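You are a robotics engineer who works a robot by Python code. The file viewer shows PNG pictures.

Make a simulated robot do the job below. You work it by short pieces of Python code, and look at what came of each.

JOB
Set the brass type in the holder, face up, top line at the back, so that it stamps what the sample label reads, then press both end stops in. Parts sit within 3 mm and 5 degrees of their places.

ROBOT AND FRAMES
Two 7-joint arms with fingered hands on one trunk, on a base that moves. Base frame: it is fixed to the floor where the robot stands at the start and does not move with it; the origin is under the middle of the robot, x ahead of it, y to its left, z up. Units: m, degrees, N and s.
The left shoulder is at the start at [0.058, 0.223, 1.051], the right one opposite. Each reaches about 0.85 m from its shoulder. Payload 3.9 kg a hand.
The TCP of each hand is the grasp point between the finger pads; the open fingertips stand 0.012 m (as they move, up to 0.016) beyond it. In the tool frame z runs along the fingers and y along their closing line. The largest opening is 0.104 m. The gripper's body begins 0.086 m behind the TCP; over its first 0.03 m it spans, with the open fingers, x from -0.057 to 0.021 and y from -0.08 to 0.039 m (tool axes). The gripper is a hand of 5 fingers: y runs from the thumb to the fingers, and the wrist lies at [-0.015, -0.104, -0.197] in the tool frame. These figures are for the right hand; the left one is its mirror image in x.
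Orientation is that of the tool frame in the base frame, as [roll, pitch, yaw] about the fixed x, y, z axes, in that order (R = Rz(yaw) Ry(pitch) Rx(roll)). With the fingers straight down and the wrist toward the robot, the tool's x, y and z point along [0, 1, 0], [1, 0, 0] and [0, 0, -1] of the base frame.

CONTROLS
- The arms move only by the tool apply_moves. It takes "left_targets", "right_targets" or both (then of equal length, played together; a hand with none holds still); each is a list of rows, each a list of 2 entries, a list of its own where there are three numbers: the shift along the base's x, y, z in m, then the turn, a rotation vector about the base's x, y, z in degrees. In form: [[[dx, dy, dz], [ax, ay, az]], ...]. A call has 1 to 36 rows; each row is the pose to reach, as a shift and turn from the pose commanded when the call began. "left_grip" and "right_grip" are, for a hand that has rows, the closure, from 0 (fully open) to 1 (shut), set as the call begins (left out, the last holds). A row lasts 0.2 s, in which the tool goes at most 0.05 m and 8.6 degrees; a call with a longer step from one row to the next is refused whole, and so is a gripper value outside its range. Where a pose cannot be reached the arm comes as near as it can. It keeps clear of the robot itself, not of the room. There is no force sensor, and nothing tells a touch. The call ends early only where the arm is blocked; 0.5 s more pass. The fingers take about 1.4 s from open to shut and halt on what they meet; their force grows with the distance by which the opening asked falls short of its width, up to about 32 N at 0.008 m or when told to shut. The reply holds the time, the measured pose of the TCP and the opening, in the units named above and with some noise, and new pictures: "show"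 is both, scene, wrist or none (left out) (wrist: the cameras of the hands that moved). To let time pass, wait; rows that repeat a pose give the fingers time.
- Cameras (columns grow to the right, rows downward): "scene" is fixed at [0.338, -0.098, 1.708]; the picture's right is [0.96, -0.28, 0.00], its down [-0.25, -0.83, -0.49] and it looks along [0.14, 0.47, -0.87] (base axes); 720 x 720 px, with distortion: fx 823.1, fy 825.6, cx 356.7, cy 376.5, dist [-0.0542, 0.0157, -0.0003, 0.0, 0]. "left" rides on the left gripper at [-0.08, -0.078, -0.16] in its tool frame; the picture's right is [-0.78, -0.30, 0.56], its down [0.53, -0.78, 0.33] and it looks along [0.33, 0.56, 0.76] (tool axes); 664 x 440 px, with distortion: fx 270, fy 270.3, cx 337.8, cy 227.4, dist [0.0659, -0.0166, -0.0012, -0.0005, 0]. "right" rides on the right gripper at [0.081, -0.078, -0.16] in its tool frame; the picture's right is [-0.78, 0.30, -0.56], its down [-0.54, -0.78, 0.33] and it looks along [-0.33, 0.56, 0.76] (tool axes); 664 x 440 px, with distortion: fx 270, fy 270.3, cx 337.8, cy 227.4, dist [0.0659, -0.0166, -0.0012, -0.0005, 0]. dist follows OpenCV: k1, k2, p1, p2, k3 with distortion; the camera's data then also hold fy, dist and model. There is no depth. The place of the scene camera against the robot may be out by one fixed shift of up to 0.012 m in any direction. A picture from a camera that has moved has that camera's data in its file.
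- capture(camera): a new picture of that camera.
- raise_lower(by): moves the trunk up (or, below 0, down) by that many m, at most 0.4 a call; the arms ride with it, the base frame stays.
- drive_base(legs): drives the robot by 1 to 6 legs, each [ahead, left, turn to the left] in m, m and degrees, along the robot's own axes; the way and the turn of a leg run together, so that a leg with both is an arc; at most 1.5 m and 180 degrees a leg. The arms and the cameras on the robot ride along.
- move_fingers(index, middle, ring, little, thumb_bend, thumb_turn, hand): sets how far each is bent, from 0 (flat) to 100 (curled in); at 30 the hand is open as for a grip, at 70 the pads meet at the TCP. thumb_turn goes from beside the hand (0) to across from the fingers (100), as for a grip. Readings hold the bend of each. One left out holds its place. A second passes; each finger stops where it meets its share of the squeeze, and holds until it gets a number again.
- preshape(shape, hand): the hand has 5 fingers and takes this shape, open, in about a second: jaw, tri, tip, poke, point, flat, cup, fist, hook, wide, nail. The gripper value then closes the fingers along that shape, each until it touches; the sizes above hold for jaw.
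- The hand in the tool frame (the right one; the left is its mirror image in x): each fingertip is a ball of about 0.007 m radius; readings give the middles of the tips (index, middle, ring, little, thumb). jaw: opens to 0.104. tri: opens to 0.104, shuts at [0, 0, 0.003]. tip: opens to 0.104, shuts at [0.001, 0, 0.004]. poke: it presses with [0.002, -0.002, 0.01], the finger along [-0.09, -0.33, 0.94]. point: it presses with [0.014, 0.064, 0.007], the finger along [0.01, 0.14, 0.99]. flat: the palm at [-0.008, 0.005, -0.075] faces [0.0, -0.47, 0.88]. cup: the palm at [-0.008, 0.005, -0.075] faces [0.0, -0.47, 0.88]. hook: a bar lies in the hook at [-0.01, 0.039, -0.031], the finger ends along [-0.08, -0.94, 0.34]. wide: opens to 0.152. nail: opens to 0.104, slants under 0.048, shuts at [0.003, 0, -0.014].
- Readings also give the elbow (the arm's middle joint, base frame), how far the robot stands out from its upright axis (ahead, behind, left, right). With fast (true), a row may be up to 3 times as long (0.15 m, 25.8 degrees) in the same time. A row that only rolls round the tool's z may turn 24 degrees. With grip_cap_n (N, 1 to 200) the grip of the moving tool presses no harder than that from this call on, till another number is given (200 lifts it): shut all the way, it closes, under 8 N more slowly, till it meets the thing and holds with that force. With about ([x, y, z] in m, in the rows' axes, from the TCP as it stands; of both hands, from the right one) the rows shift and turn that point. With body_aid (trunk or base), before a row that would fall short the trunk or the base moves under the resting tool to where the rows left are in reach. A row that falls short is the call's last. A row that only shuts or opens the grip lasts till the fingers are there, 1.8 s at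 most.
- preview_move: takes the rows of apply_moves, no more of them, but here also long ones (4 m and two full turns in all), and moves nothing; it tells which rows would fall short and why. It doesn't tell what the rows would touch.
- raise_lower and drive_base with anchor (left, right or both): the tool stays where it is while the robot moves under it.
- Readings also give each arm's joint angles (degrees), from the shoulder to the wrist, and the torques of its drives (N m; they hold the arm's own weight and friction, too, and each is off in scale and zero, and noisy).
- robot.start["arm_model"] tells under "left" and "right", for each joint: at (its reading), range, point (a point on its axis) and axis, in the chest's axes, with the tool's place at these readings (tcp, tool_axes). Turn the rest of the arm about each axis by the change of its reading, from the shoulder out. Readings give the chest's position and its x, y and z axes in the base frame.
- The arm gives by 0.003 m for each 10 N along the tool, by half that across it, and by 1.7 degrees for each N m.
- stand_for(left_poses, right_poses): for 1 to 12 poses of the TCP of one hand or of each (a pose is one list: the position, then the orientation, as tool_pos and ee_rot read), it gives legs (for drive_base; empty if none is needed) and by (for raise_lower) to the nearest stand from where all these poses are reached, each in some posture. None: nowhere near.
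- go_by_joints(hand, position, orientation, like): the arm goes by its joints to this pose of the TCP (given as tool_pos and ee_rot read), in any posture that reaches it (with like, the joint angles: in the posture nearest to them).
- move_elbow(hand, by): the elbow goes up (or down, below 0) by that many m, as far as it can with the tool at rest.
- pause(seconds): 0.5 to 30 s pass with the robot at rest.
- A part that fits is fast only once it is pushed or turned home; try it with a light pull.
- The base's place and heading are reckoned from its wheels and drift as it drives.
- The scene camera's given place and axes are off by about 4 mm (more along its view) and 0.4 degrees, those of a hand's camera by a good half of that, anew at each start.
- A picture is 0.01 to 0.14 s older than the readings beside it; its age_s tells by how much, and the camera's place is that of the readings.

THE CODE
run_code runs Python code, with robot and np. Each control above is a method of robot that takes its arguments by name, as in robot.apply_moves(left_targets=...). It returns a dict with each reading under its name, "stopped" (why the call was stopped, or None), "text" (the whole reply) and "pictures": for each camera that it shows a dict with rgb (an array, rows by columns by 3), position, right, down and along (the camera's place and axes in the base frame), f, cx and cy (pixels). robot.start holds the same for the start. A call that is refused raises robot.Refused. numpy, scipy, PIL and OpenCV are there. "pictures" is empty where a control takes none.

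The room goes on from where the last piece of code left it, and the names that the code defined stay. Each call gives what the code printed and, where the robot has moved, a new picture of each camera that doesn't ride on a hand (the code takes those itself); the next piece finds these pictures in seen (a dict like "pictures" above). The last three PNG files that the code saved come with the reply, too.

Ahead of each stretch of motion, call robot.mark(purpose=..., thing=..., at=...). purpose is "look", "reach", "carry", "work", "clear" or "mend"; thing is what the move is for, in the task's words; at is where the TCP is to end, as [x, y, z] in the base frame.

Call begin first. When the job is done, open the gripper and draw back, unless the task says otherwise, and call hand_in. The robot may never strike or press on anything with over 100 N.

Request:
begin()

```text
The code runs in /workdir/runs/start0.
time_s: 0.0
left_tool_pos: [0.4026, 0.4367, 1.1013]
left_ee_rot: [180.0, 0.0, 90.0]
left_width: 0.1038
left_shape: jaw
left_bend: [30.0, 30.0, 30.0, 30.0, 30.0, 97.0]
left_fingertips: [[-0.0061, 0.0578, 0.0023], [0.0111, 0.0587, 0.0038], [0.0281, 0.0601, 0.0006], [0.0435, 0.0575, -0.0192], [0.0001, -0.0593, 0.0022]]
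left_joint angles: [27.5, 101.6, 22.6, 107.7, 101.0, -89.0, 21.7]
left_joint torques: [6.28, 9.52, 6.05, -1.7, -0.52, 0.66, 0.13]
left_elbow: [0.0501, 0.5434, 1.1259]
right_tool_pos: [0.4326, 0.0635, 1.0628]
right_ee_rot: [-179.9, 0.1, 90.0]
right_width: 0.1032
right_shape: jaw
right_bend: [30.0, 30.0, 30.0, 30.0, 30.0, 97.0]
right_fingertips: [[0.0062, 0.0578, 0.0033], [-0.0103, 0.0592, 0.0038], [-0.0282, 0.0593, 0.0002], [-0.0434, 0.0574, -0.0187], [0.0003, -0.0589, 0.0021]]
right_joint angles: [132.0, 8.8, -82.4, 102.0, -93.7, 97.7, -87.4]
right_joint torques: [10.27, 2.31, 3.68, -2.32, -0.46, 0.06, 0.07]
right_elbow: [0.3315, -0.2521, 1.2292]
trunk travel left (down, up): [-0.175, 0.216]
robot x, y, heading: [-0.0015, -0.0023, -0.1]
stands out: [0.509, 0.418, 0.614, 0.306]
chest position: [0.0304, 0.0031, 1.0586]
chest axes: [[0.9839, -0.0004, -0.1786], [0.0, 1.0, -0.0022], [0.1786, 0.0022, 0.9839]]
at 0 s; pictures: scene
```

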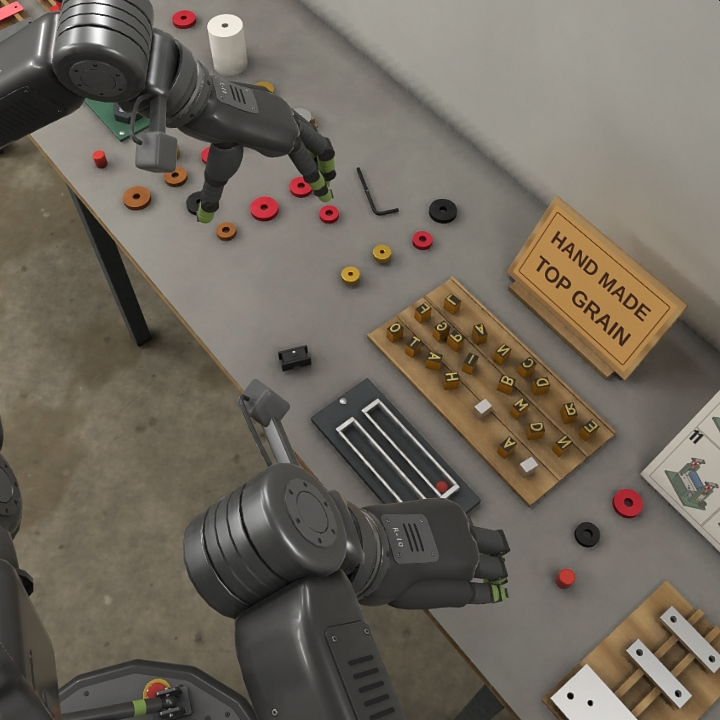

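```python
from PIL import Image
import cv2, json
print(robot.start.keys())
print(robot.start['text'])
print(json.dumps(robot.start['arm_model'],default=str))
P={}
for c in ['scene','left','right']:
    r=robot.capture(camera=c)
    p=r['pictures'][c]; P[c]=p
    print(c,{k:v for k,v in p.items() if k!='rgb'})
    Image.fromarray(p['rgb']).save(f'{c}0.png')
im=Image.fromarray(P['scene']['rgb']).crop((290,250,650,560)).resize((1440,1240),Image.LANCZOS); im.save('crop.png')
```

```text
dict_keys(['stopped', 'text', 'time_s', 'left_tool_pos', 'left_ee_rot', 'left_width', 'left_shape', 'left_bend', 'left_fingertips', 'left_joint angles', 'left_joint torques', 'left_elbow', 'right_tool_pos', 'right_ee_rot', 'right_width', 'right_shape', 'right_bend', 'right_fingertips', 'right_joint angles', 'right_joint torques', 'right_elbow', 'trunk travel left (down, up)', 'robot x, y, heading', 'stands out', 'chest position', 'chest axes', 'pictures', 'arm_model'])
time_s: 0.0
left_tool_pos: [0.4026, 0.4367, 1.1013]
left_ee_rot: [180.0, 0.0, 90.0]
left_width: 0.1038
left_shape: jaw
left_bend: [30.0, 30.0, 30.0, 30.0, 30.0, 97.0]
left_fingertips: [[-0.0061, 0.0578, 0.0023], [0.0111, 0.0587, 0.0038], [0.0281, 0.0601, 0.0006], [0.0435, 0.0575, -0.0192], [0.0001, -0.0593, 0.0022]]
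left_joint angles: [27.5, 101.6, 22.6, 107.7, 101.0, -89.0, 21.7]
left_joint torques: [6.28, 9.52, 6.05, -1.7, -0.52, 0.66, 0.13]
left_elbow: [0.0501, 0.5434, 1.1259]
right_tool_pos: [0.4326, 0.0635, 1.0628]
right_ee_rot: [-179.9, 0.1, 90.0]
right_width: 0.1032
right_shape: jaw
right_bend: [30.0, 30.0, 30.0, 30.0, 30.0, 97.0]
right_fingertips: [[0.0062, 0.0578, 0.0033], [-0.0103, 0.0592, 0.0038], [-0.0282, 0.0593, 0.0002], [-0.0434, 0.0574, -0.0187], [0.0003, -0.0589, 0.0021]]
right_joint angles: [132.0, 8.8, -82.4, 102.0, -93.7, 97.7, -87.4]
right_joint torques: [10.27, 2.31, 3.68, -2.32, -0.46, 0.06, 0.07]
right_elbow: [0.3315, -0.2521, 1.2292]
trunk travel left (down, up): [-0.175, 0.216]
robot x, y, heading: [-0.0015, -0.0023, -0.1]
stands out: [0.509, 0.418, 0.614, 0.306]
chest position: [0.0304, 0.0031, 1.0586]
chest axes: [[0.9839, -0.0004, -0.1786], [0.0, 1.0, -0.0022], [0.1786, 0.0022, 0.9839]]
{"left": {"at": [27.47, 101.64, 22.59, 107.67, 100.98, -88.97, 21.71], "range": [[-66.0, 170.0], [-23.0, 147.0], [-147.0, 147.0], [2.0, 144.0], [-164.0, 164.0], [-115.0, 115.0], [-172.0, 172.0]], "point": [[0.0273, 0.1512, -0.0021], [0.0273, 0.2207, -0.0019], [0.0179, 0.3169, 0.0158], [0.0087, 0.5398, 0.0724], [0.0722, 0.522, 0.146], [0.2028, 0.4454, 0.2851], [0.2437, 0.4457, 0.2483]], "axis": [[0.0004, -1.0, -0.0022], [0.8815, -0.0007, 0.4721], [0.0957, -0.979, -0.1801], [0.7655, 0.188, -0.6154], [-0.6353, 0.3723, -0.6766], [-0.2459, -0.928, -0.2798], [-0.7433, -0.0047, 0.6689]], "slides": [false, false, false, false, false, false, false], "tcp": [0.3431, 0.4316, 0.1114], "tool_axes": [[-0.0016, 1.0, 0.0053], [0.9816, 0.0006, 0.1911], [0.1911, 0.0055, -0.9816]]}, "right": {"at": [132.05, 8.77, -82.42, 102.02, -93.67, 97.66, -87.36], "range": [[-66.0, 170.0], [-23.0, 147.0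], [-147.0, 147.0], [2.0, 144.0], [-164.0, 164.0], [-115.0, 115.0], [-172.0, 172.0]], "point": [[0.0274, -0.1559, -0.0027], [0.0275, -0.2254, -0.0029], [0.0988, -0.2405, 0.063], [0.2657, -0.2562, 0.2208], [0.2673, -0.1593, 0.2403], [0.2405, 0.0442, 0.2522], [0.2813, 0.0443, 0.2153]], "axis": [[0.0004, -1.0, -0.0022], [0.6788, 0.0019, -0.7343], [0.7258, -0.1537, 0.6705], [-0.6876, -0.1322, 0.714], [-0.1305, 0.9898, 0.0576], [-0.6688, -0.045, -0.7421], [0.7428, 0.0022, -0.6695]], "slides": [false, false, false, false, false, false, false], "tcp": [0.3805, 0.0597, 0.0784], "tool_axes": [[-0.0008, 1.0, 0.0023], [0.9817, 0.0004, 0.1903], [0.1903, 0.0024, -0.9817]]}}
scene {'position': array([ 0.338, -0.098,  1.708]), 'right': array([ 0.9594, -0.282 ,  0.    ]), 'down': array([-0.2453, -0.8343, -0.4938]), 'along': array([ 0.1393,  0.4738, -0.8696]), 'f': 823.1, 'cx': 356.7, 'cy': 376.5, 'fy': 825.6, 'dist': array([-0.0542,  0.0157, -0.0003,  0.    ,  0.    ]), 'model': 'radial', 'age_s': 0.051}
left {'position': array([0.3234, 0.3576, 1.2601]), 'right': array([-0.2954, -0.7755, -0.5579]), 'down': array([-0.7765,  0.5351, -0.3328]), 'along': array([ 0.5566,  0.3349, -0.7603]), 'f': 270.0, 'cx': 337.8, 'cy': 227.4, 'fy': 270.3, 'dist': array([ 0.0659, -0.0166, -0.0012, -0.0005,  0.    ]), 'model': 'radial', 'age_s': 0.038}
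right {'position': array([0.3549, 0.1457, 1.2223]), 'right': array([ 0.2966, -0.7743,  0.559 ]), 'down': array([-0.7771, -0.5358, -0.33  ]), 'along': array([ 0.5551, -0.3364, -0.7606]), 'f': 270.0, 'cx': 337.8, 'cy': 227.4, 'fy': 270.3, 'dist': array([ 0.0659, -0.0166, -0.0012, -0.0005,  0.    ]), 'model': 'radial', 'age_s': 0.038}
at 0 s; pictures: left0.png, right0.png, crop.png
```

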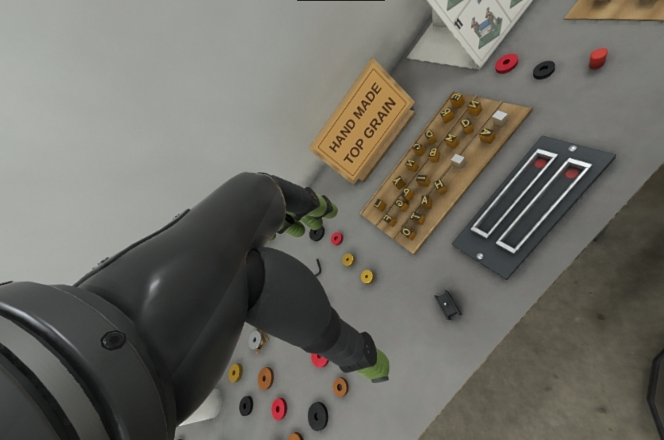

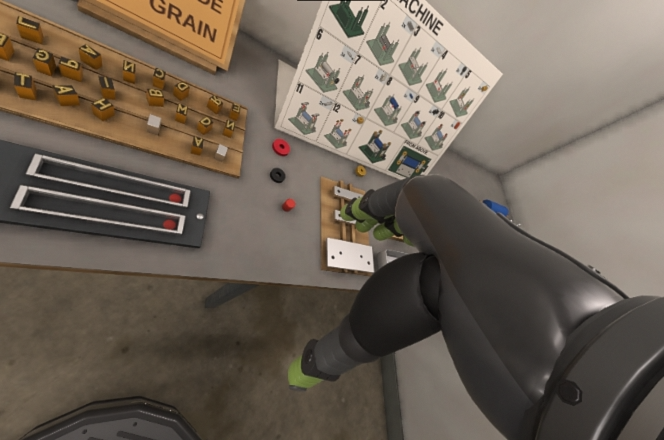

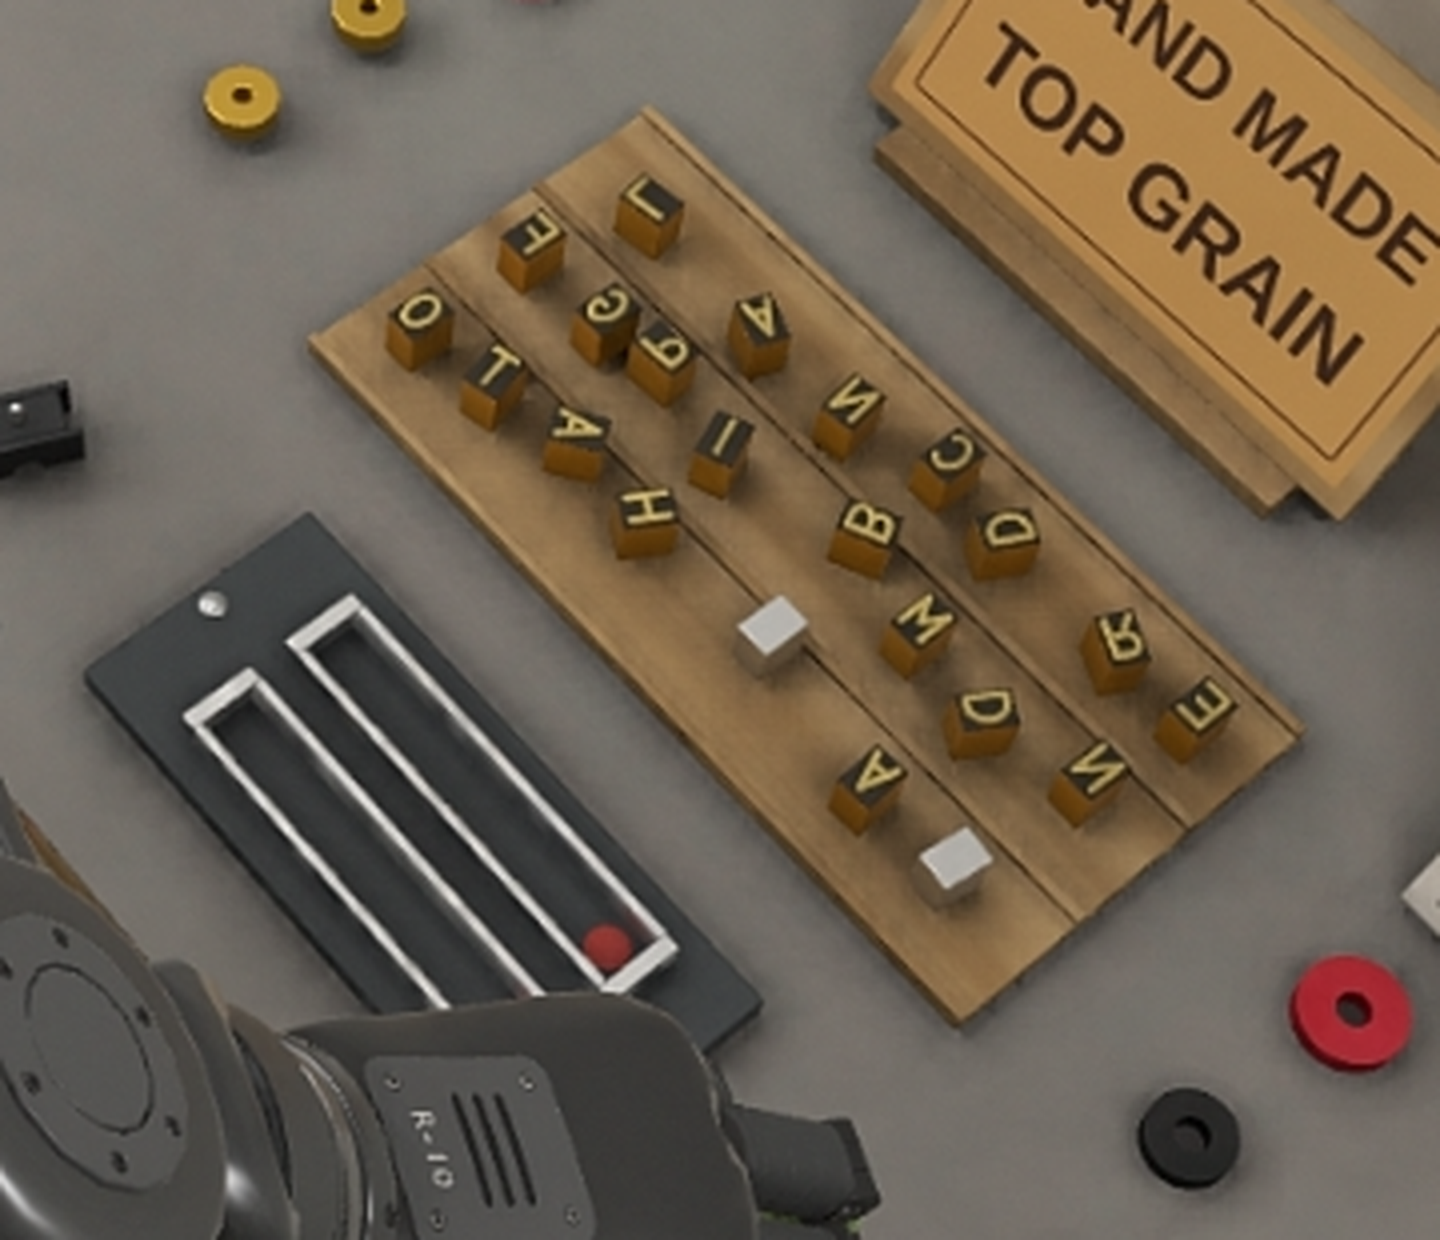

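```python
def crop(p,box,s,name):
    im=Image.fromarray(p['rgb'] if isinstance(p,dict) else p).crop(box); im=im.resize((int(im.width*s),int(im.height*s)),Image.BICUBIC); im.save(name)
crop(P['left'],(440,120,630,290),7,'a.png')
crop(P['right'],(0,130,230,260),6,'b.png')
crop(P['right'],(0,0,260,190),6,'c.png')
```

```text
at 0 s; pictures: a.png, b.png, c.png
```

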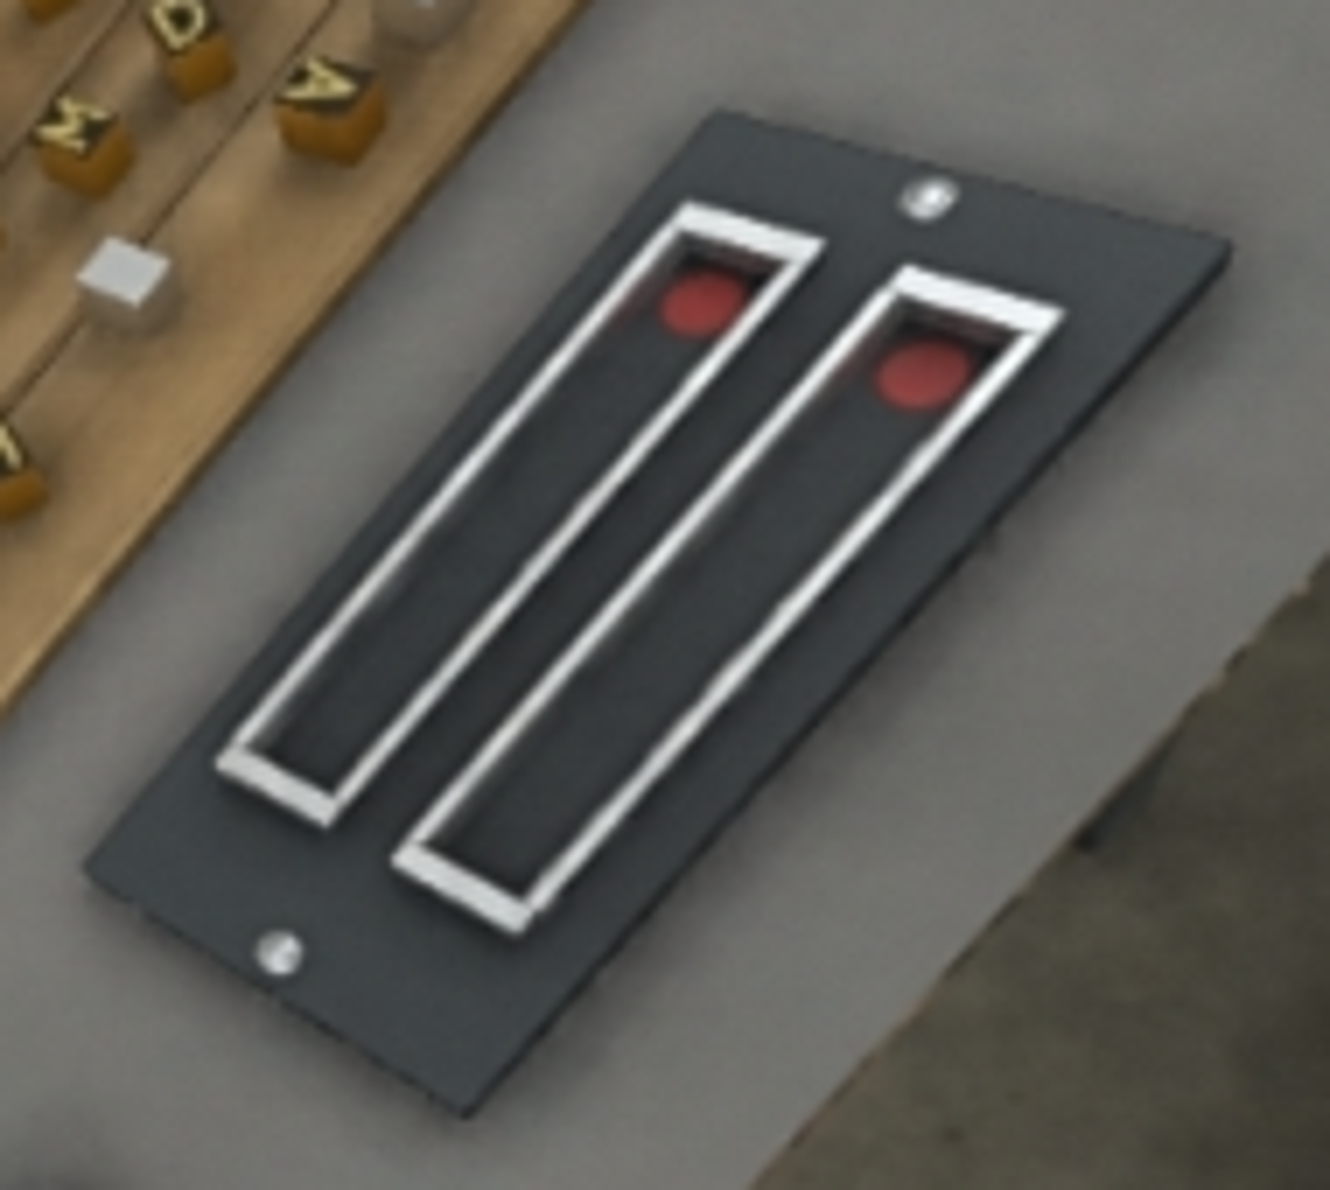

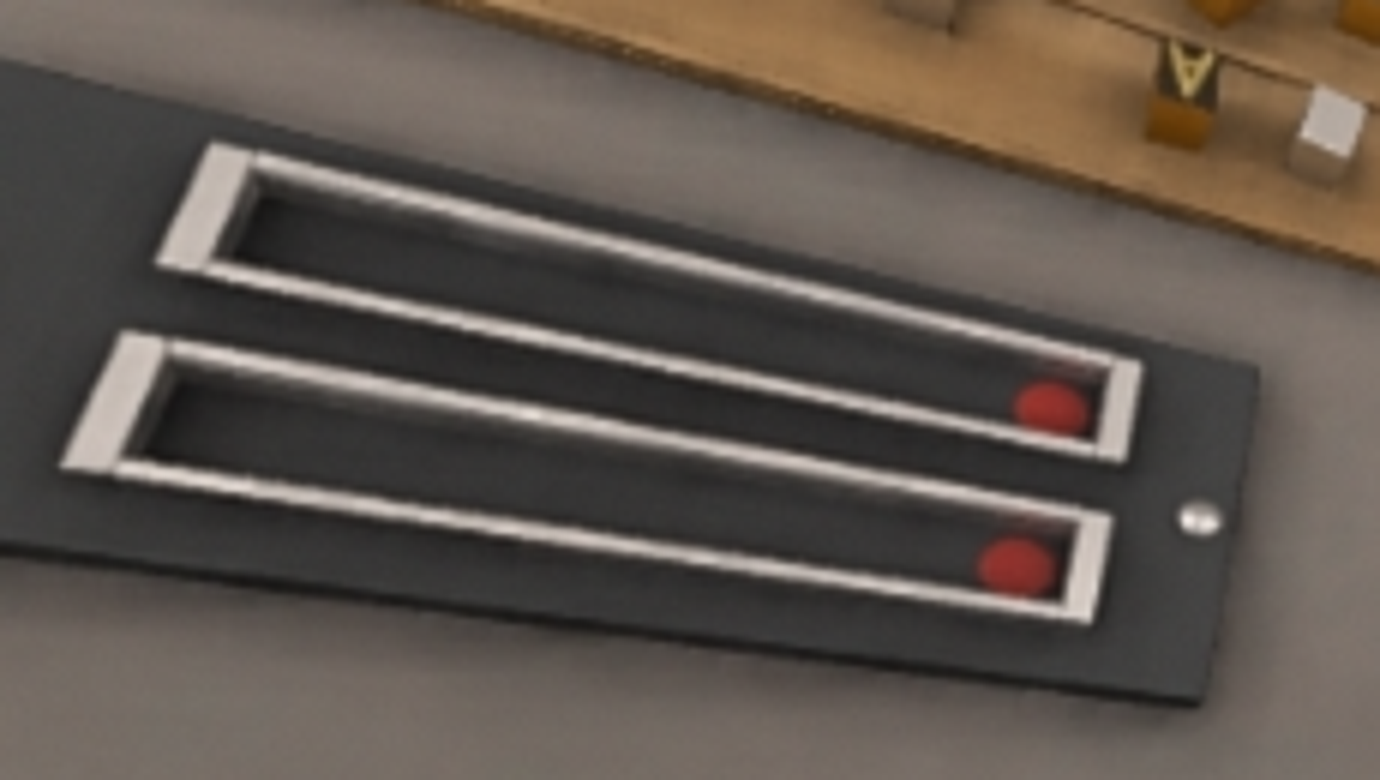

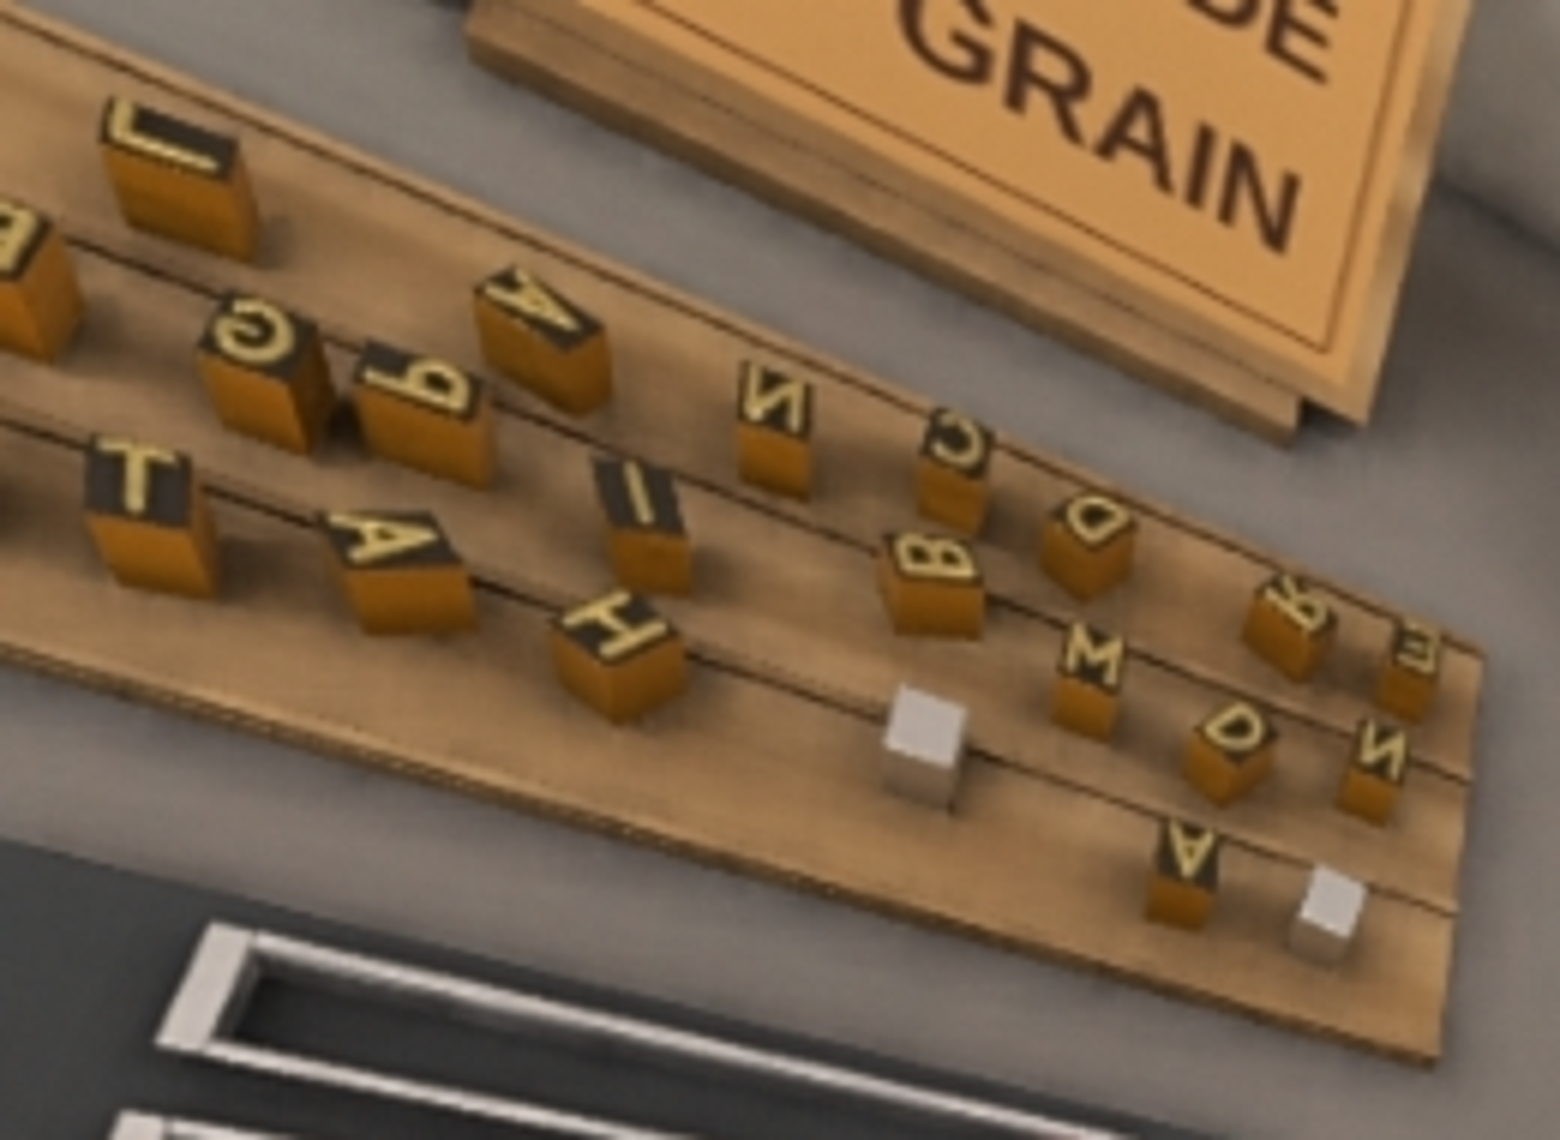

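```python
from scipy.spatial.transform import Rotation as Rot
from scipy.optimize import least_squares
def K(p): return np.array([[p['f'],0,p['cx']],[0,p['fy'],p['cy']],[0,0,1.]])
def Rc(p):
    R=np.array([p['right'],p['down'],p['along']],float)
    u,s,vt=np.linalg.svd(R); return u@vt
def ray(p,uv):
    n=cv2.undistortPoints(np.array(uv,float).reshape(-1,1,2),K(p),np.array(p['dist'],float)).reshape(-1,2)
    d=np.c_[n,np.ones(len(n))]@Rc(p); d/=np.linalg.norm(d,axis=1)[:,None]
    return d if np.ndim(uv)>1 else d[0]
def proj(p,X):
    X=np.array(X,float); sh=X.shape
    c=(X.reshape(-1,3)-p['position'])@Rc(p).T
    x=c[:,0]/c[:,2]; y=c[:,1]/c[:,2]; r2=x*x+y*y
    k1,k2,p1,p2,k3=p['dist']
    f=1+k1*r2+k2*r2*r2+k3*r2**3
    xd=x*f+2*p1*x*y+p2*(r2+2*x*x); yd=y*f+p1*(r2+2*y*y)+2*p2*x*y
    return np.c_[xd*p['f']+p['cx'],yd*p['fy']+p['cy']].reshape(sh[:-1]+(2,))
def onz(p,uv,z):
    d=ray(p,uv); o=np.array(p['position'])
    return o+d*((z-o[2])/d[...,2])[...,None]
def tri(obs):
    A=np.zeros((3,3));b=np.zeros(3)
    for p,uv in obs:
        d=ray(p,uv);M=np.eye(3)-np.outer(d,d);A+=M;b+=M@p['position']
    X=np.linalg.solve(A,b)
    return X,[np.round(proj(p,X)-uv,1) for p,uv in obs]
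np.set_printoptions(precision=4,suppress=True,linewidth=150)
S=lambda x,y:(290+x/4-.5,250+y/4-.5)
La=lambda x,y:(440+x/7-.5,120+y/7-.5)
Rb=lambda x,y:(x/6-.5,130+y/6-.5)
Rcc=lambda x,y:(x/6-.5,y/6-.5)
s,l,r=P['scene'],P['left'],P['right']
pts={'red back':[(s,S(607,945)),(l,La(703,305)),(r,Rb(1051,408))],
'red front':[(l,La(922,373)),(r,Rb(1015,567))],
'back ch BR':[(s,S(678,945)),(l,La(686,200)),(r,Rb(1143,363))],
'back ch FR':[(l,La(828,241)),(r,Rb(1126,463))],
'back ch BL':[(s,S(353,594)),(l,La(215,765)),(r,Rb(212,143))],
'back ch FL':[(s,S(286,643)),(l,La(328,828)),(r,Rb(155,265))],
'front ch BL':[(s,S(250,668)),(l,La(390,860)),(r,Rb(122,330))],
'front ch FL':[(s,S(183,717)),(l,La(520,935)),(r,Rb(60,468))],
'front ch FR':[(l,La(1066,312)),(r,Rb(1092,623))],
'plate BR':[(s,S(762,1000)),(l,La(716,108)),(r,Rb(1260,368))],
'plate FR':[(l,La(1232,242)),(r,Rb(1202,700))],
'plate BL':[(s,S(308,511)),(l,La(83,868))],
'plate FL':[(s,S(85,673)),(l,La(466,1112))],
'screw L':[(s,S(212,603)),(l,La(280,952))],
'space1':[(s,S(772,623)),(l,La(124,270)),(r,Rcc(926,725))],
'space2':[(s,S(955,858)),(r,Rcc(1334,902))],
'M':[(s,S(921,620)),(l,La(75,125)),(r,Rcc(1091,655))],
'tray FR':[(s,S(960,1020)),(r,Rcc(1440,1055))],
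'tray BR':[(s,S(1305,732)),(r,Rcc(1485,650))],
}
for k,v in pts.items(): print(k,*tri(v))
crop(s,(540,550,600,610),12,'a.png'); crop(s,(70,130,130,190),12,'b.png'); crop(s,(410,460,470,520),14,'c.png')
```

```text
red back [0.5319 0.2161 0.8227] [array([0.2, 1.9]), array([0.8, 0.1]), array([-1.3, -1.9])]
red front [0.4981 0.1991 0.8161] [array([1. , 0.9]), array([ 0.7, -1.1])]
back ch BR [0.5496 0.2072 0.8313] [array([0.3, 2. ]), array([1.1, 0.2]), array([-1.4, -2.2])]
back ch FR [0.5293 0.1947 0.8228] [array([0.7, 0.7]), array([ 0.5, -0.8])]
back ch BL [0.4937 0.3421 0.8288] [array([-0.1,  2.4]), array([0.2, 0.5]), array([-1.5, -3. ])]
back ch FL [0.4697 0.3318 0.8292] [array([-0.1,  2.3]), array([0.4, 0.5]), array([-1.7, -3.1])]
front ch BL [0.4571 0.3263 0.8306] [array([0.1, 2.1]), array([0.7, 0.7]), array([-1.7, -3.2])]
front ch FL [0.4333 0.3164 0.8299] [array([-0.1,  2.5]), array([0.8, 0.6]), array([-2. , -3.6])]
front ch FR [0.4928 0.1795 0.8222] [array([0.9, 0.8]), array([ 0.6, -0.9])]
plate BR [0.5693 0.1881 0.822 ] [array([0.3, 1.7]), array([1.1, 0.2]), array([-1.1, -1.9])]
plate FR [0.4921 0.152  0.8139] [array([1.2, 0.9]), array([ 0.6, -1.1])]
plate BL [0.4895 0.3765 0.8282] [array([-0.4,  0.4]), array([-0.4, -0.3])]
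plate FL [0.4103 0.3431 0.8271] [array([-0.,  0.]), array([-0., -0.])]
screw L [0.4525 0.3534 0.8302] [array([-0.2,  0.2]), array([-0.2, -0.2])]
space1 [0.61   0.2941 0.8362] [array([0.1, 2. ]), array([0.3, 0.4]), array([-1. , -2.3])]
space2 [0.6331 0.2079 0.8371] [array([-0.3,  1.9]), array([-0.6, -1.4])]
M [0.6527 0.2821 0.8384] [array([0.1, 1.5]), array([0.3, 0.5]), array([-0.5, -1.8])]
tray FR [0.6203 0.1664 0.824 ] [array([-0.4,  1.3]), array([-0.3, -0.9])]
tray BR [0.7577 0.2236 0.8167] [array([-0. ,  1.3]), array([-0.4, -0.9])]
at 0 s; pictures: a.png, b.png, c.png
```

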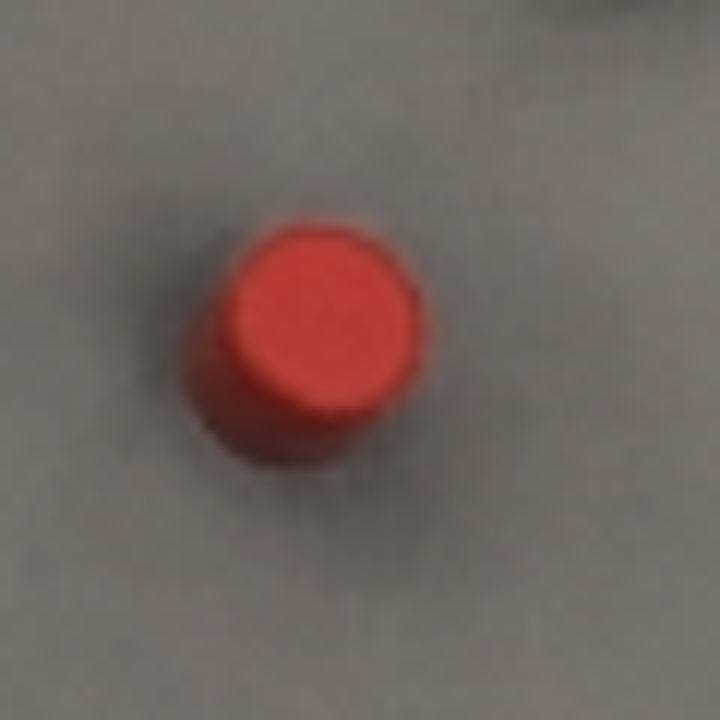

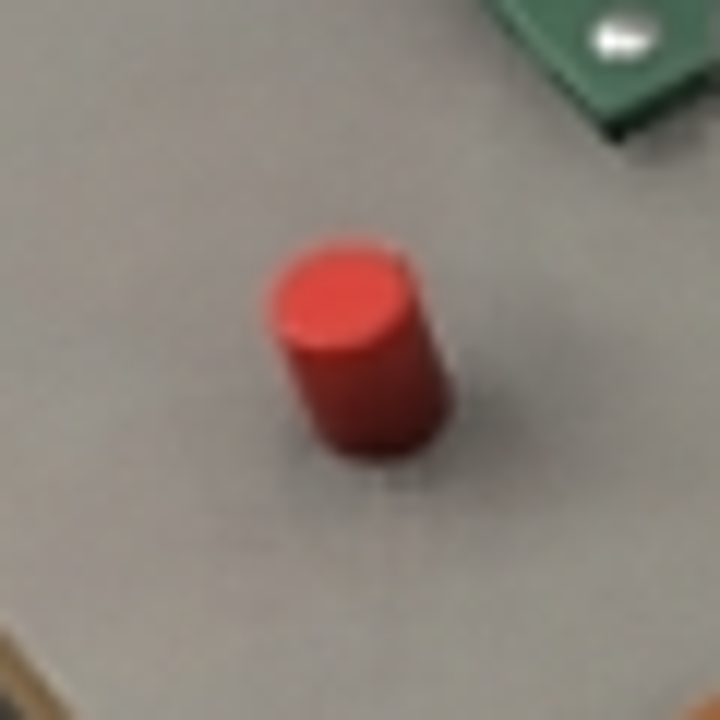

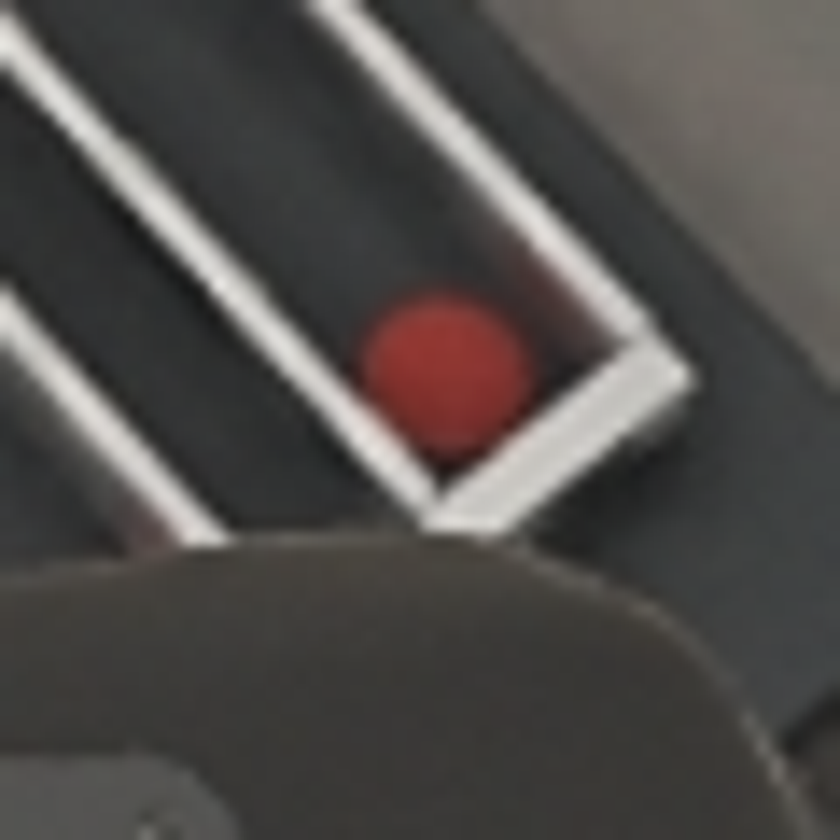

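```python
def cap(c,n=6):
    ps=[robot.capture(camera=c)['pictures'][c] for _ in range(n)]
    p=dict(ps[0]); p['rgbf']=np.mean([q['rgb'].astype(np.float32) for q in ps],0); p['rgb']=np.clip(p['rgbf']+.5,0,255).astype(np.uint8)
    for k in ['position','right','down','along']: p[k]=np.mean([q[k] for q in ps],0)
    return p
s0,l0,r0=cap('scene',10),cap('left',10),cap('right',10)
for p in (s0,l0,r0): print(p['position'],p['along'])
TH=np.radians(22.6)
def rect(p,c,z,w,h,res,th=None,interp=cv2.INTER_CUBIC,key='rgb'):
    th=TH if th is None else th
    eb=np.array([np.cos(th),np.sin(th),0]); er=np.array([np.sin(th),-np.cos(th),0])
    nu,nv=int(round(w/res)),int(round(h/res))
    u=(np.arange(nu)-(nu-1)/2)*res; v=((nv-1)/2-np.arange(nv))*res
    X=np.array([c[0],c[1],z])+u[None,:,None]*er+v[:,None,None]*eb
    uv=proj(p,X).astype(np.float32)
    return cv2.remap(p[key],uv[...,0],uv[...,1],interp)
im=rect(s0,(0.585,0.30),0.84,0.36,0.32,0.00025); Image.fromarray(im).save('a.png')
print(onz(s0,(566.7,576),0.84),onz(s0,(98,154.5),0.84))
```

```text
[ 0.338 -0.098  1.708] [ 0.1393  0.4738 -0.8696]
[0.3234 0.3576 1.2601] [ 0.5566  0.3349 -0.7603]
[0.3549 0.1457 1.2223] [ 0.5551 -0.3364 -0.7606]
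[0.6239 0.0759 0.84  ] [0.2219 0.8335 0.84  ]
at 0 s; pictures: a.png
```

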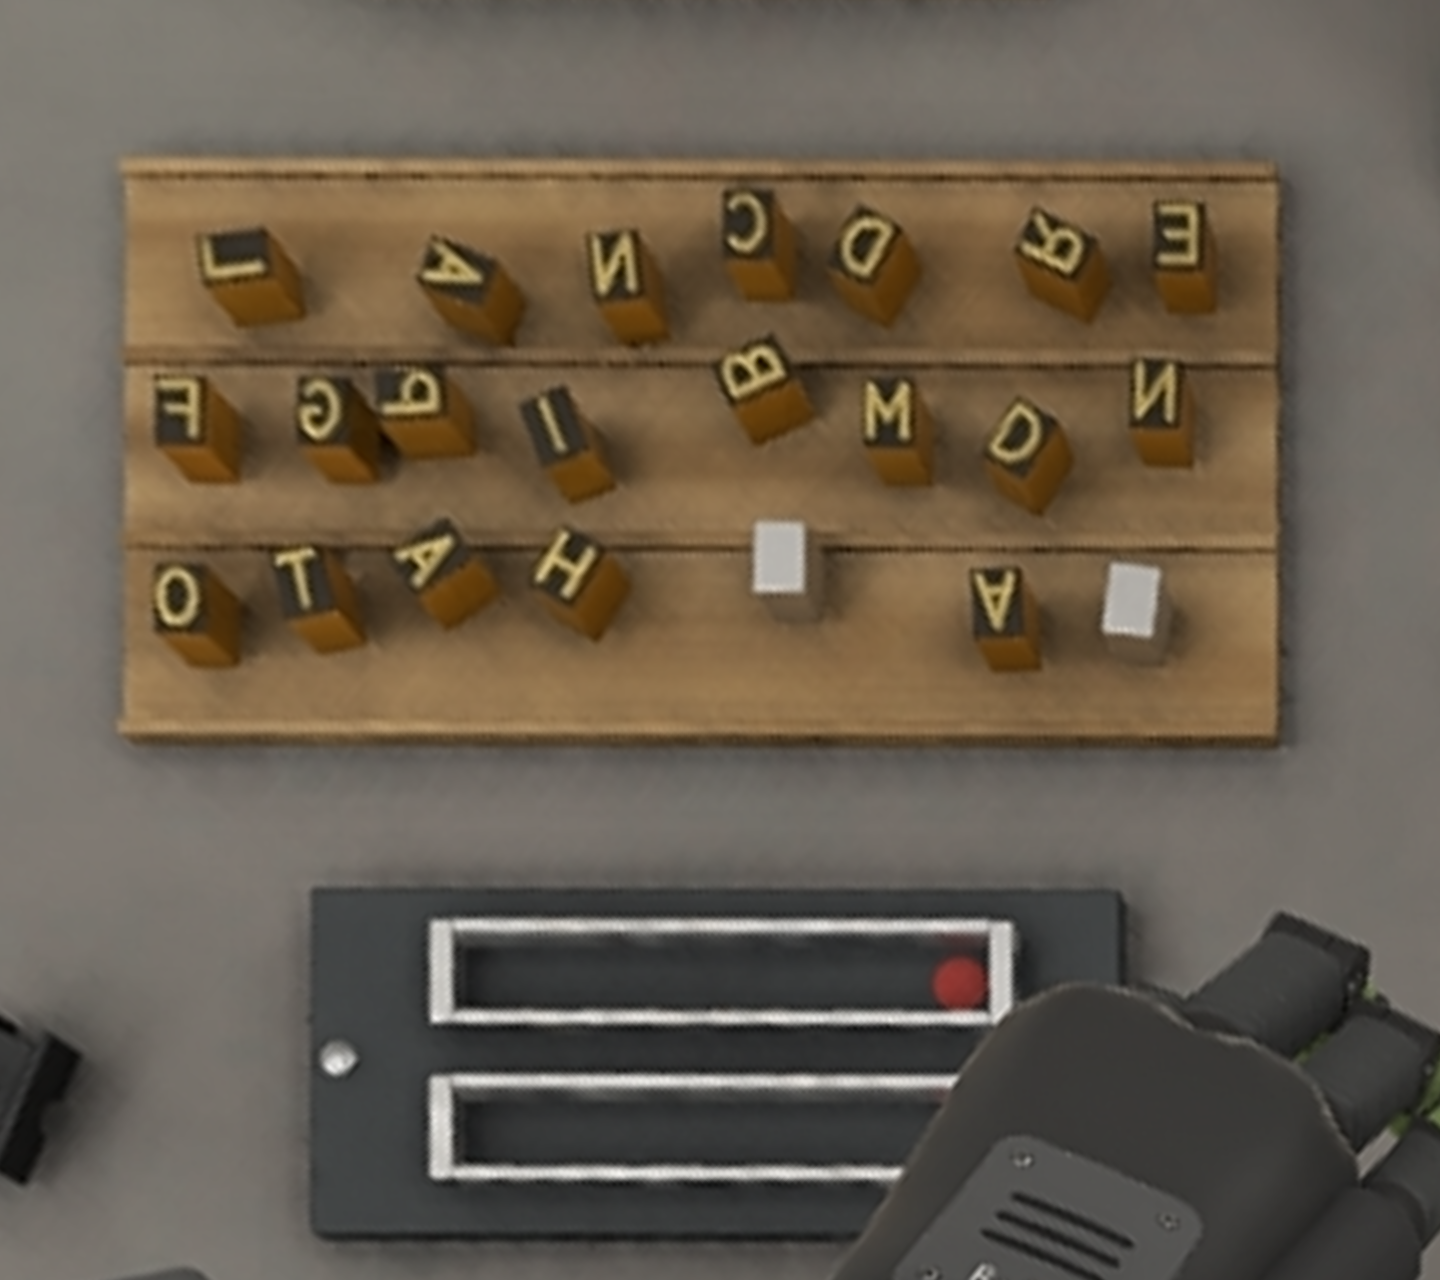

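```python
AM=robot.start['arm_model']
def fk(hand,q,chest):
    m=AM[hand]; cp,ca=chest
    R=np.eye(3);t=np.zeros(3); pts=[]
    for i in range(7):
        a=np.array(m['axis'][i]);a/=np.linalg.norm(a);p=np.array(m['point'][i])
        pts.append(R@p+t)
        Ri=Rot.from_rotvec(a*np.radians(q[i]-m['at'][i])).as_matrix()
        t=R@(p-Ri@p)+t; R=R@Ri
    C=np.array(ca).T
    return C@(R@np.array(m['tcp'])+t)+cp, C@R@np.array(m['tool_axes']).T, np.array(pts)@C.T+cp
def Rtool(psi): return Rot.from_euler('xyz',[180,0,90+psi],degrees=True).as_matrix()
ch0=(np.array(robot.start['chest position']),np.array(robot.start['chest axes']))
print(fk('left',AM['left']['at'],ch0))
def ik(hand,pos,R,q0,chest,w=0.002):
    rg=np.array(AM[hand]['range']);q0=np.clip(q0,rg[:,0]+1.01,rg[:,1]-1.01)
    def f(q):
        p,Rr,_=fk(hand,q,chest)
        return np.r_[(p-pos)*1000,Rot.from_matrix(Rr@R.T).as_rotvec()*200,(q-q0)*w]
    o=least_squares(f,q0,bounds=(rg[:,0]+1,rg[:,1]-1),max_nfev=60)
    return o.x,np.linalg.norm(o.fun[:6])
for dz in (0,0.15):
  ch=(ch0[0]+[0,0,dz],ch0[1])
  for name,pos in (('holder',(0.5,0.28,0.85)),('tray',(0.65,0.25,0.85))):
    print(dz,name)
    for sg in (-1,1):
        q=np.array(AM['left']['at'])
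        for psi in range(0,sg*220,sg*20):
            q,e=ik('left',np.array(pos),Rtool(psi),q,ch)
            if psi%40==0 or e>1: print('  ',psi,np.round(q),round(e,1),fk('left',q,ch)[2][3].round(2))
            if e>3: break
for poses in ([[0.5,0.28,0.85,180,0,90+a] for a in (22,-157)]+[[0.65,0.25,0.85,180,0,90+a] for a in (22,-100,45)],):
    try: print(robot.stand_for(left_poses=poses)['text'])
    except Exception as e: print(e)
```

```text
(array([0.3879, 0.4348, 1.106 ]), array([[-0.0006,  0.9999,  0.0127],
       [ 1.    ,  0.0006,  0.0033],
       [ 0.0033,  0.0127, -0.9999]]), array([[0.0569, 0.1543, 1.0513],
       [0.0569, 0.2238, 1.0514],
       [0.0508, 0.32  , 1.0703],
       [0.0519, 0.5431, 1.1271],
       [0.1275, 0.5254, 1.1882],
       [0.2809, 0.449 , 1.3019],
       [0.3145, 0.4492, 1.2584]]))
0 holder
   0 [-40. 120.  39. 121.  63. -50.  71.] 0.0 [0.2  0.5  1.15]
   -40 [-42. 115.  41. 110. 104. -36.  -6.] 0.0 [0.18 0.51 1.13]
   -80 [-59. 119.  59.  92. 135. -59. -66.] 0.0 [0.22 0.5  1.11]
   -120 [ -65.  132.   63.   74.  141.  -85. -103.] 0.0 [0.28 0.46 1.1 ]
   -160 [ -65.  144.   59.   65.  136. -103. -137.] 0.0 [0.33 0.4  1.11]
   -180 [ -65.  146.   60.   68.  128. -108. -151.] 4.6 [0.33 0.39 1.12]
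   0 [-40. 120.  39. 121.  63. -50.  71.] 0.0 [0.2  0.5  1.15]
   40 [-44. 134.  44. 119.  66. -74. 114.] 0.0 [0.26 0.45 1.18]
   80 [-50. 146.  47. 106.  86. -91. 143.] 0.0 [0.3  0.4  1.18]
   120 [ -65.  146.   66.   87.   97. -112.  168.] 0.8 [0.33 0.39 1.12]
   140 [ -65.  146.   63.   76.  108. -112.  171.] 29.6 [0.33 0.39 1.12]
0 tray
   0 [-50. 146.  39.  85.  87. -35.  56.] 0.0 [0.31 0.4  1.18]
   -40 [-59. 140.  49.  72. 133. -37. -29.] 0.0 [0.31 0.42 1.14]
   -80 [-65. 146.  52.  53. 157. -63. -83.] 15.2 [0.33 0.39 1.11]
   0 [-50. 146.  39.  85.  87. -35.  56.] 0.0 [0.31 0.4  1.18]
   40 [-65. 146.  65.  83.  67. -74.  95.] 5.6 [0.33 0.39 1.12]
0.15 holder
   0 [ 38.  56. -43. 114.  33. -67.  48.] 0.0 [0.16 0.49 1.04]
   -40 [ 43.  61. -45. 103.  71. -51. -10.] 0.0 [0.16 0.5  1.07]
   -80 [ 53.  54. -48.  85.  97. -71. -65.] 0.0 [0.21 0.48 1.06]
   -120 [  65.   43.  -56.   66.  100.  -96. -102.] 0.0 [0.27 0.43 1.07]
   -160 [  75.   34.  -71.   57.   96. -111. -136.] 0.0 [0.32 0.39 1.09]
   -200 [  82.   31.  -87.   63.   88. -114. -166.] 0.0 [0.34 0.37 1.11]
   0 [ 38.  56. -43. 114.  33. -67.  48.] 0.0 [0.16 0.49 1.04]
   40 [ 42.  43. -45. 112.  16. -98.  82.] 0.0 [0.2  0.44 1.  ]
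   80 [  67.   40.  -74.   99.   38. -114.  130.] 0.0 [0.28 0.42 1.06]
   120 [  82.   33.  -90.   80.   69. -114.  167.] 0.0 [0.33 0.39 1.12]
   140 [  84.   29.  -91.   63.   80. -114.  171.] 23.0 [0.34 0.37 1.12]
0.15 tray
   0 [ 57.  34. -47.  78.  35. -64.  32.] 0.0 [0.27 0.4  1.02]
   -40 [ 62.  35. -46.  64.  70. -59. -28.] 0.0 [0.28 0.4  1.04]
   -80 [ 76.  21. -44.  25.  85. -81. -88.] 0.0 [0.35 0.33 1.09]
   -100 [  84.   14.  -52.    7.   90.  -88. -112.] 17.2 [0.37 0.29 1.12]
   0 [ 57.  34. -47.  78.  35. -64.  32.] 0.0 [0.27 0.4  1.02]
   40 [ 59.  23. -45.  74.  12. -87.  70.] 0.0 [0.3  0.34 1.01]
   80 [  66.    9.  -41.   51.    1. -103.   98.] 0.0 [0.34 0.26 1.03]
   120 [ 83.  -5. -18.   7. -14. -99. 127.] 15.8 [0.37 0.19 1.12]
legs: [[0.075, 0.075, 0.0]]
by: -0.1
at 0 s; pictures: scene
```

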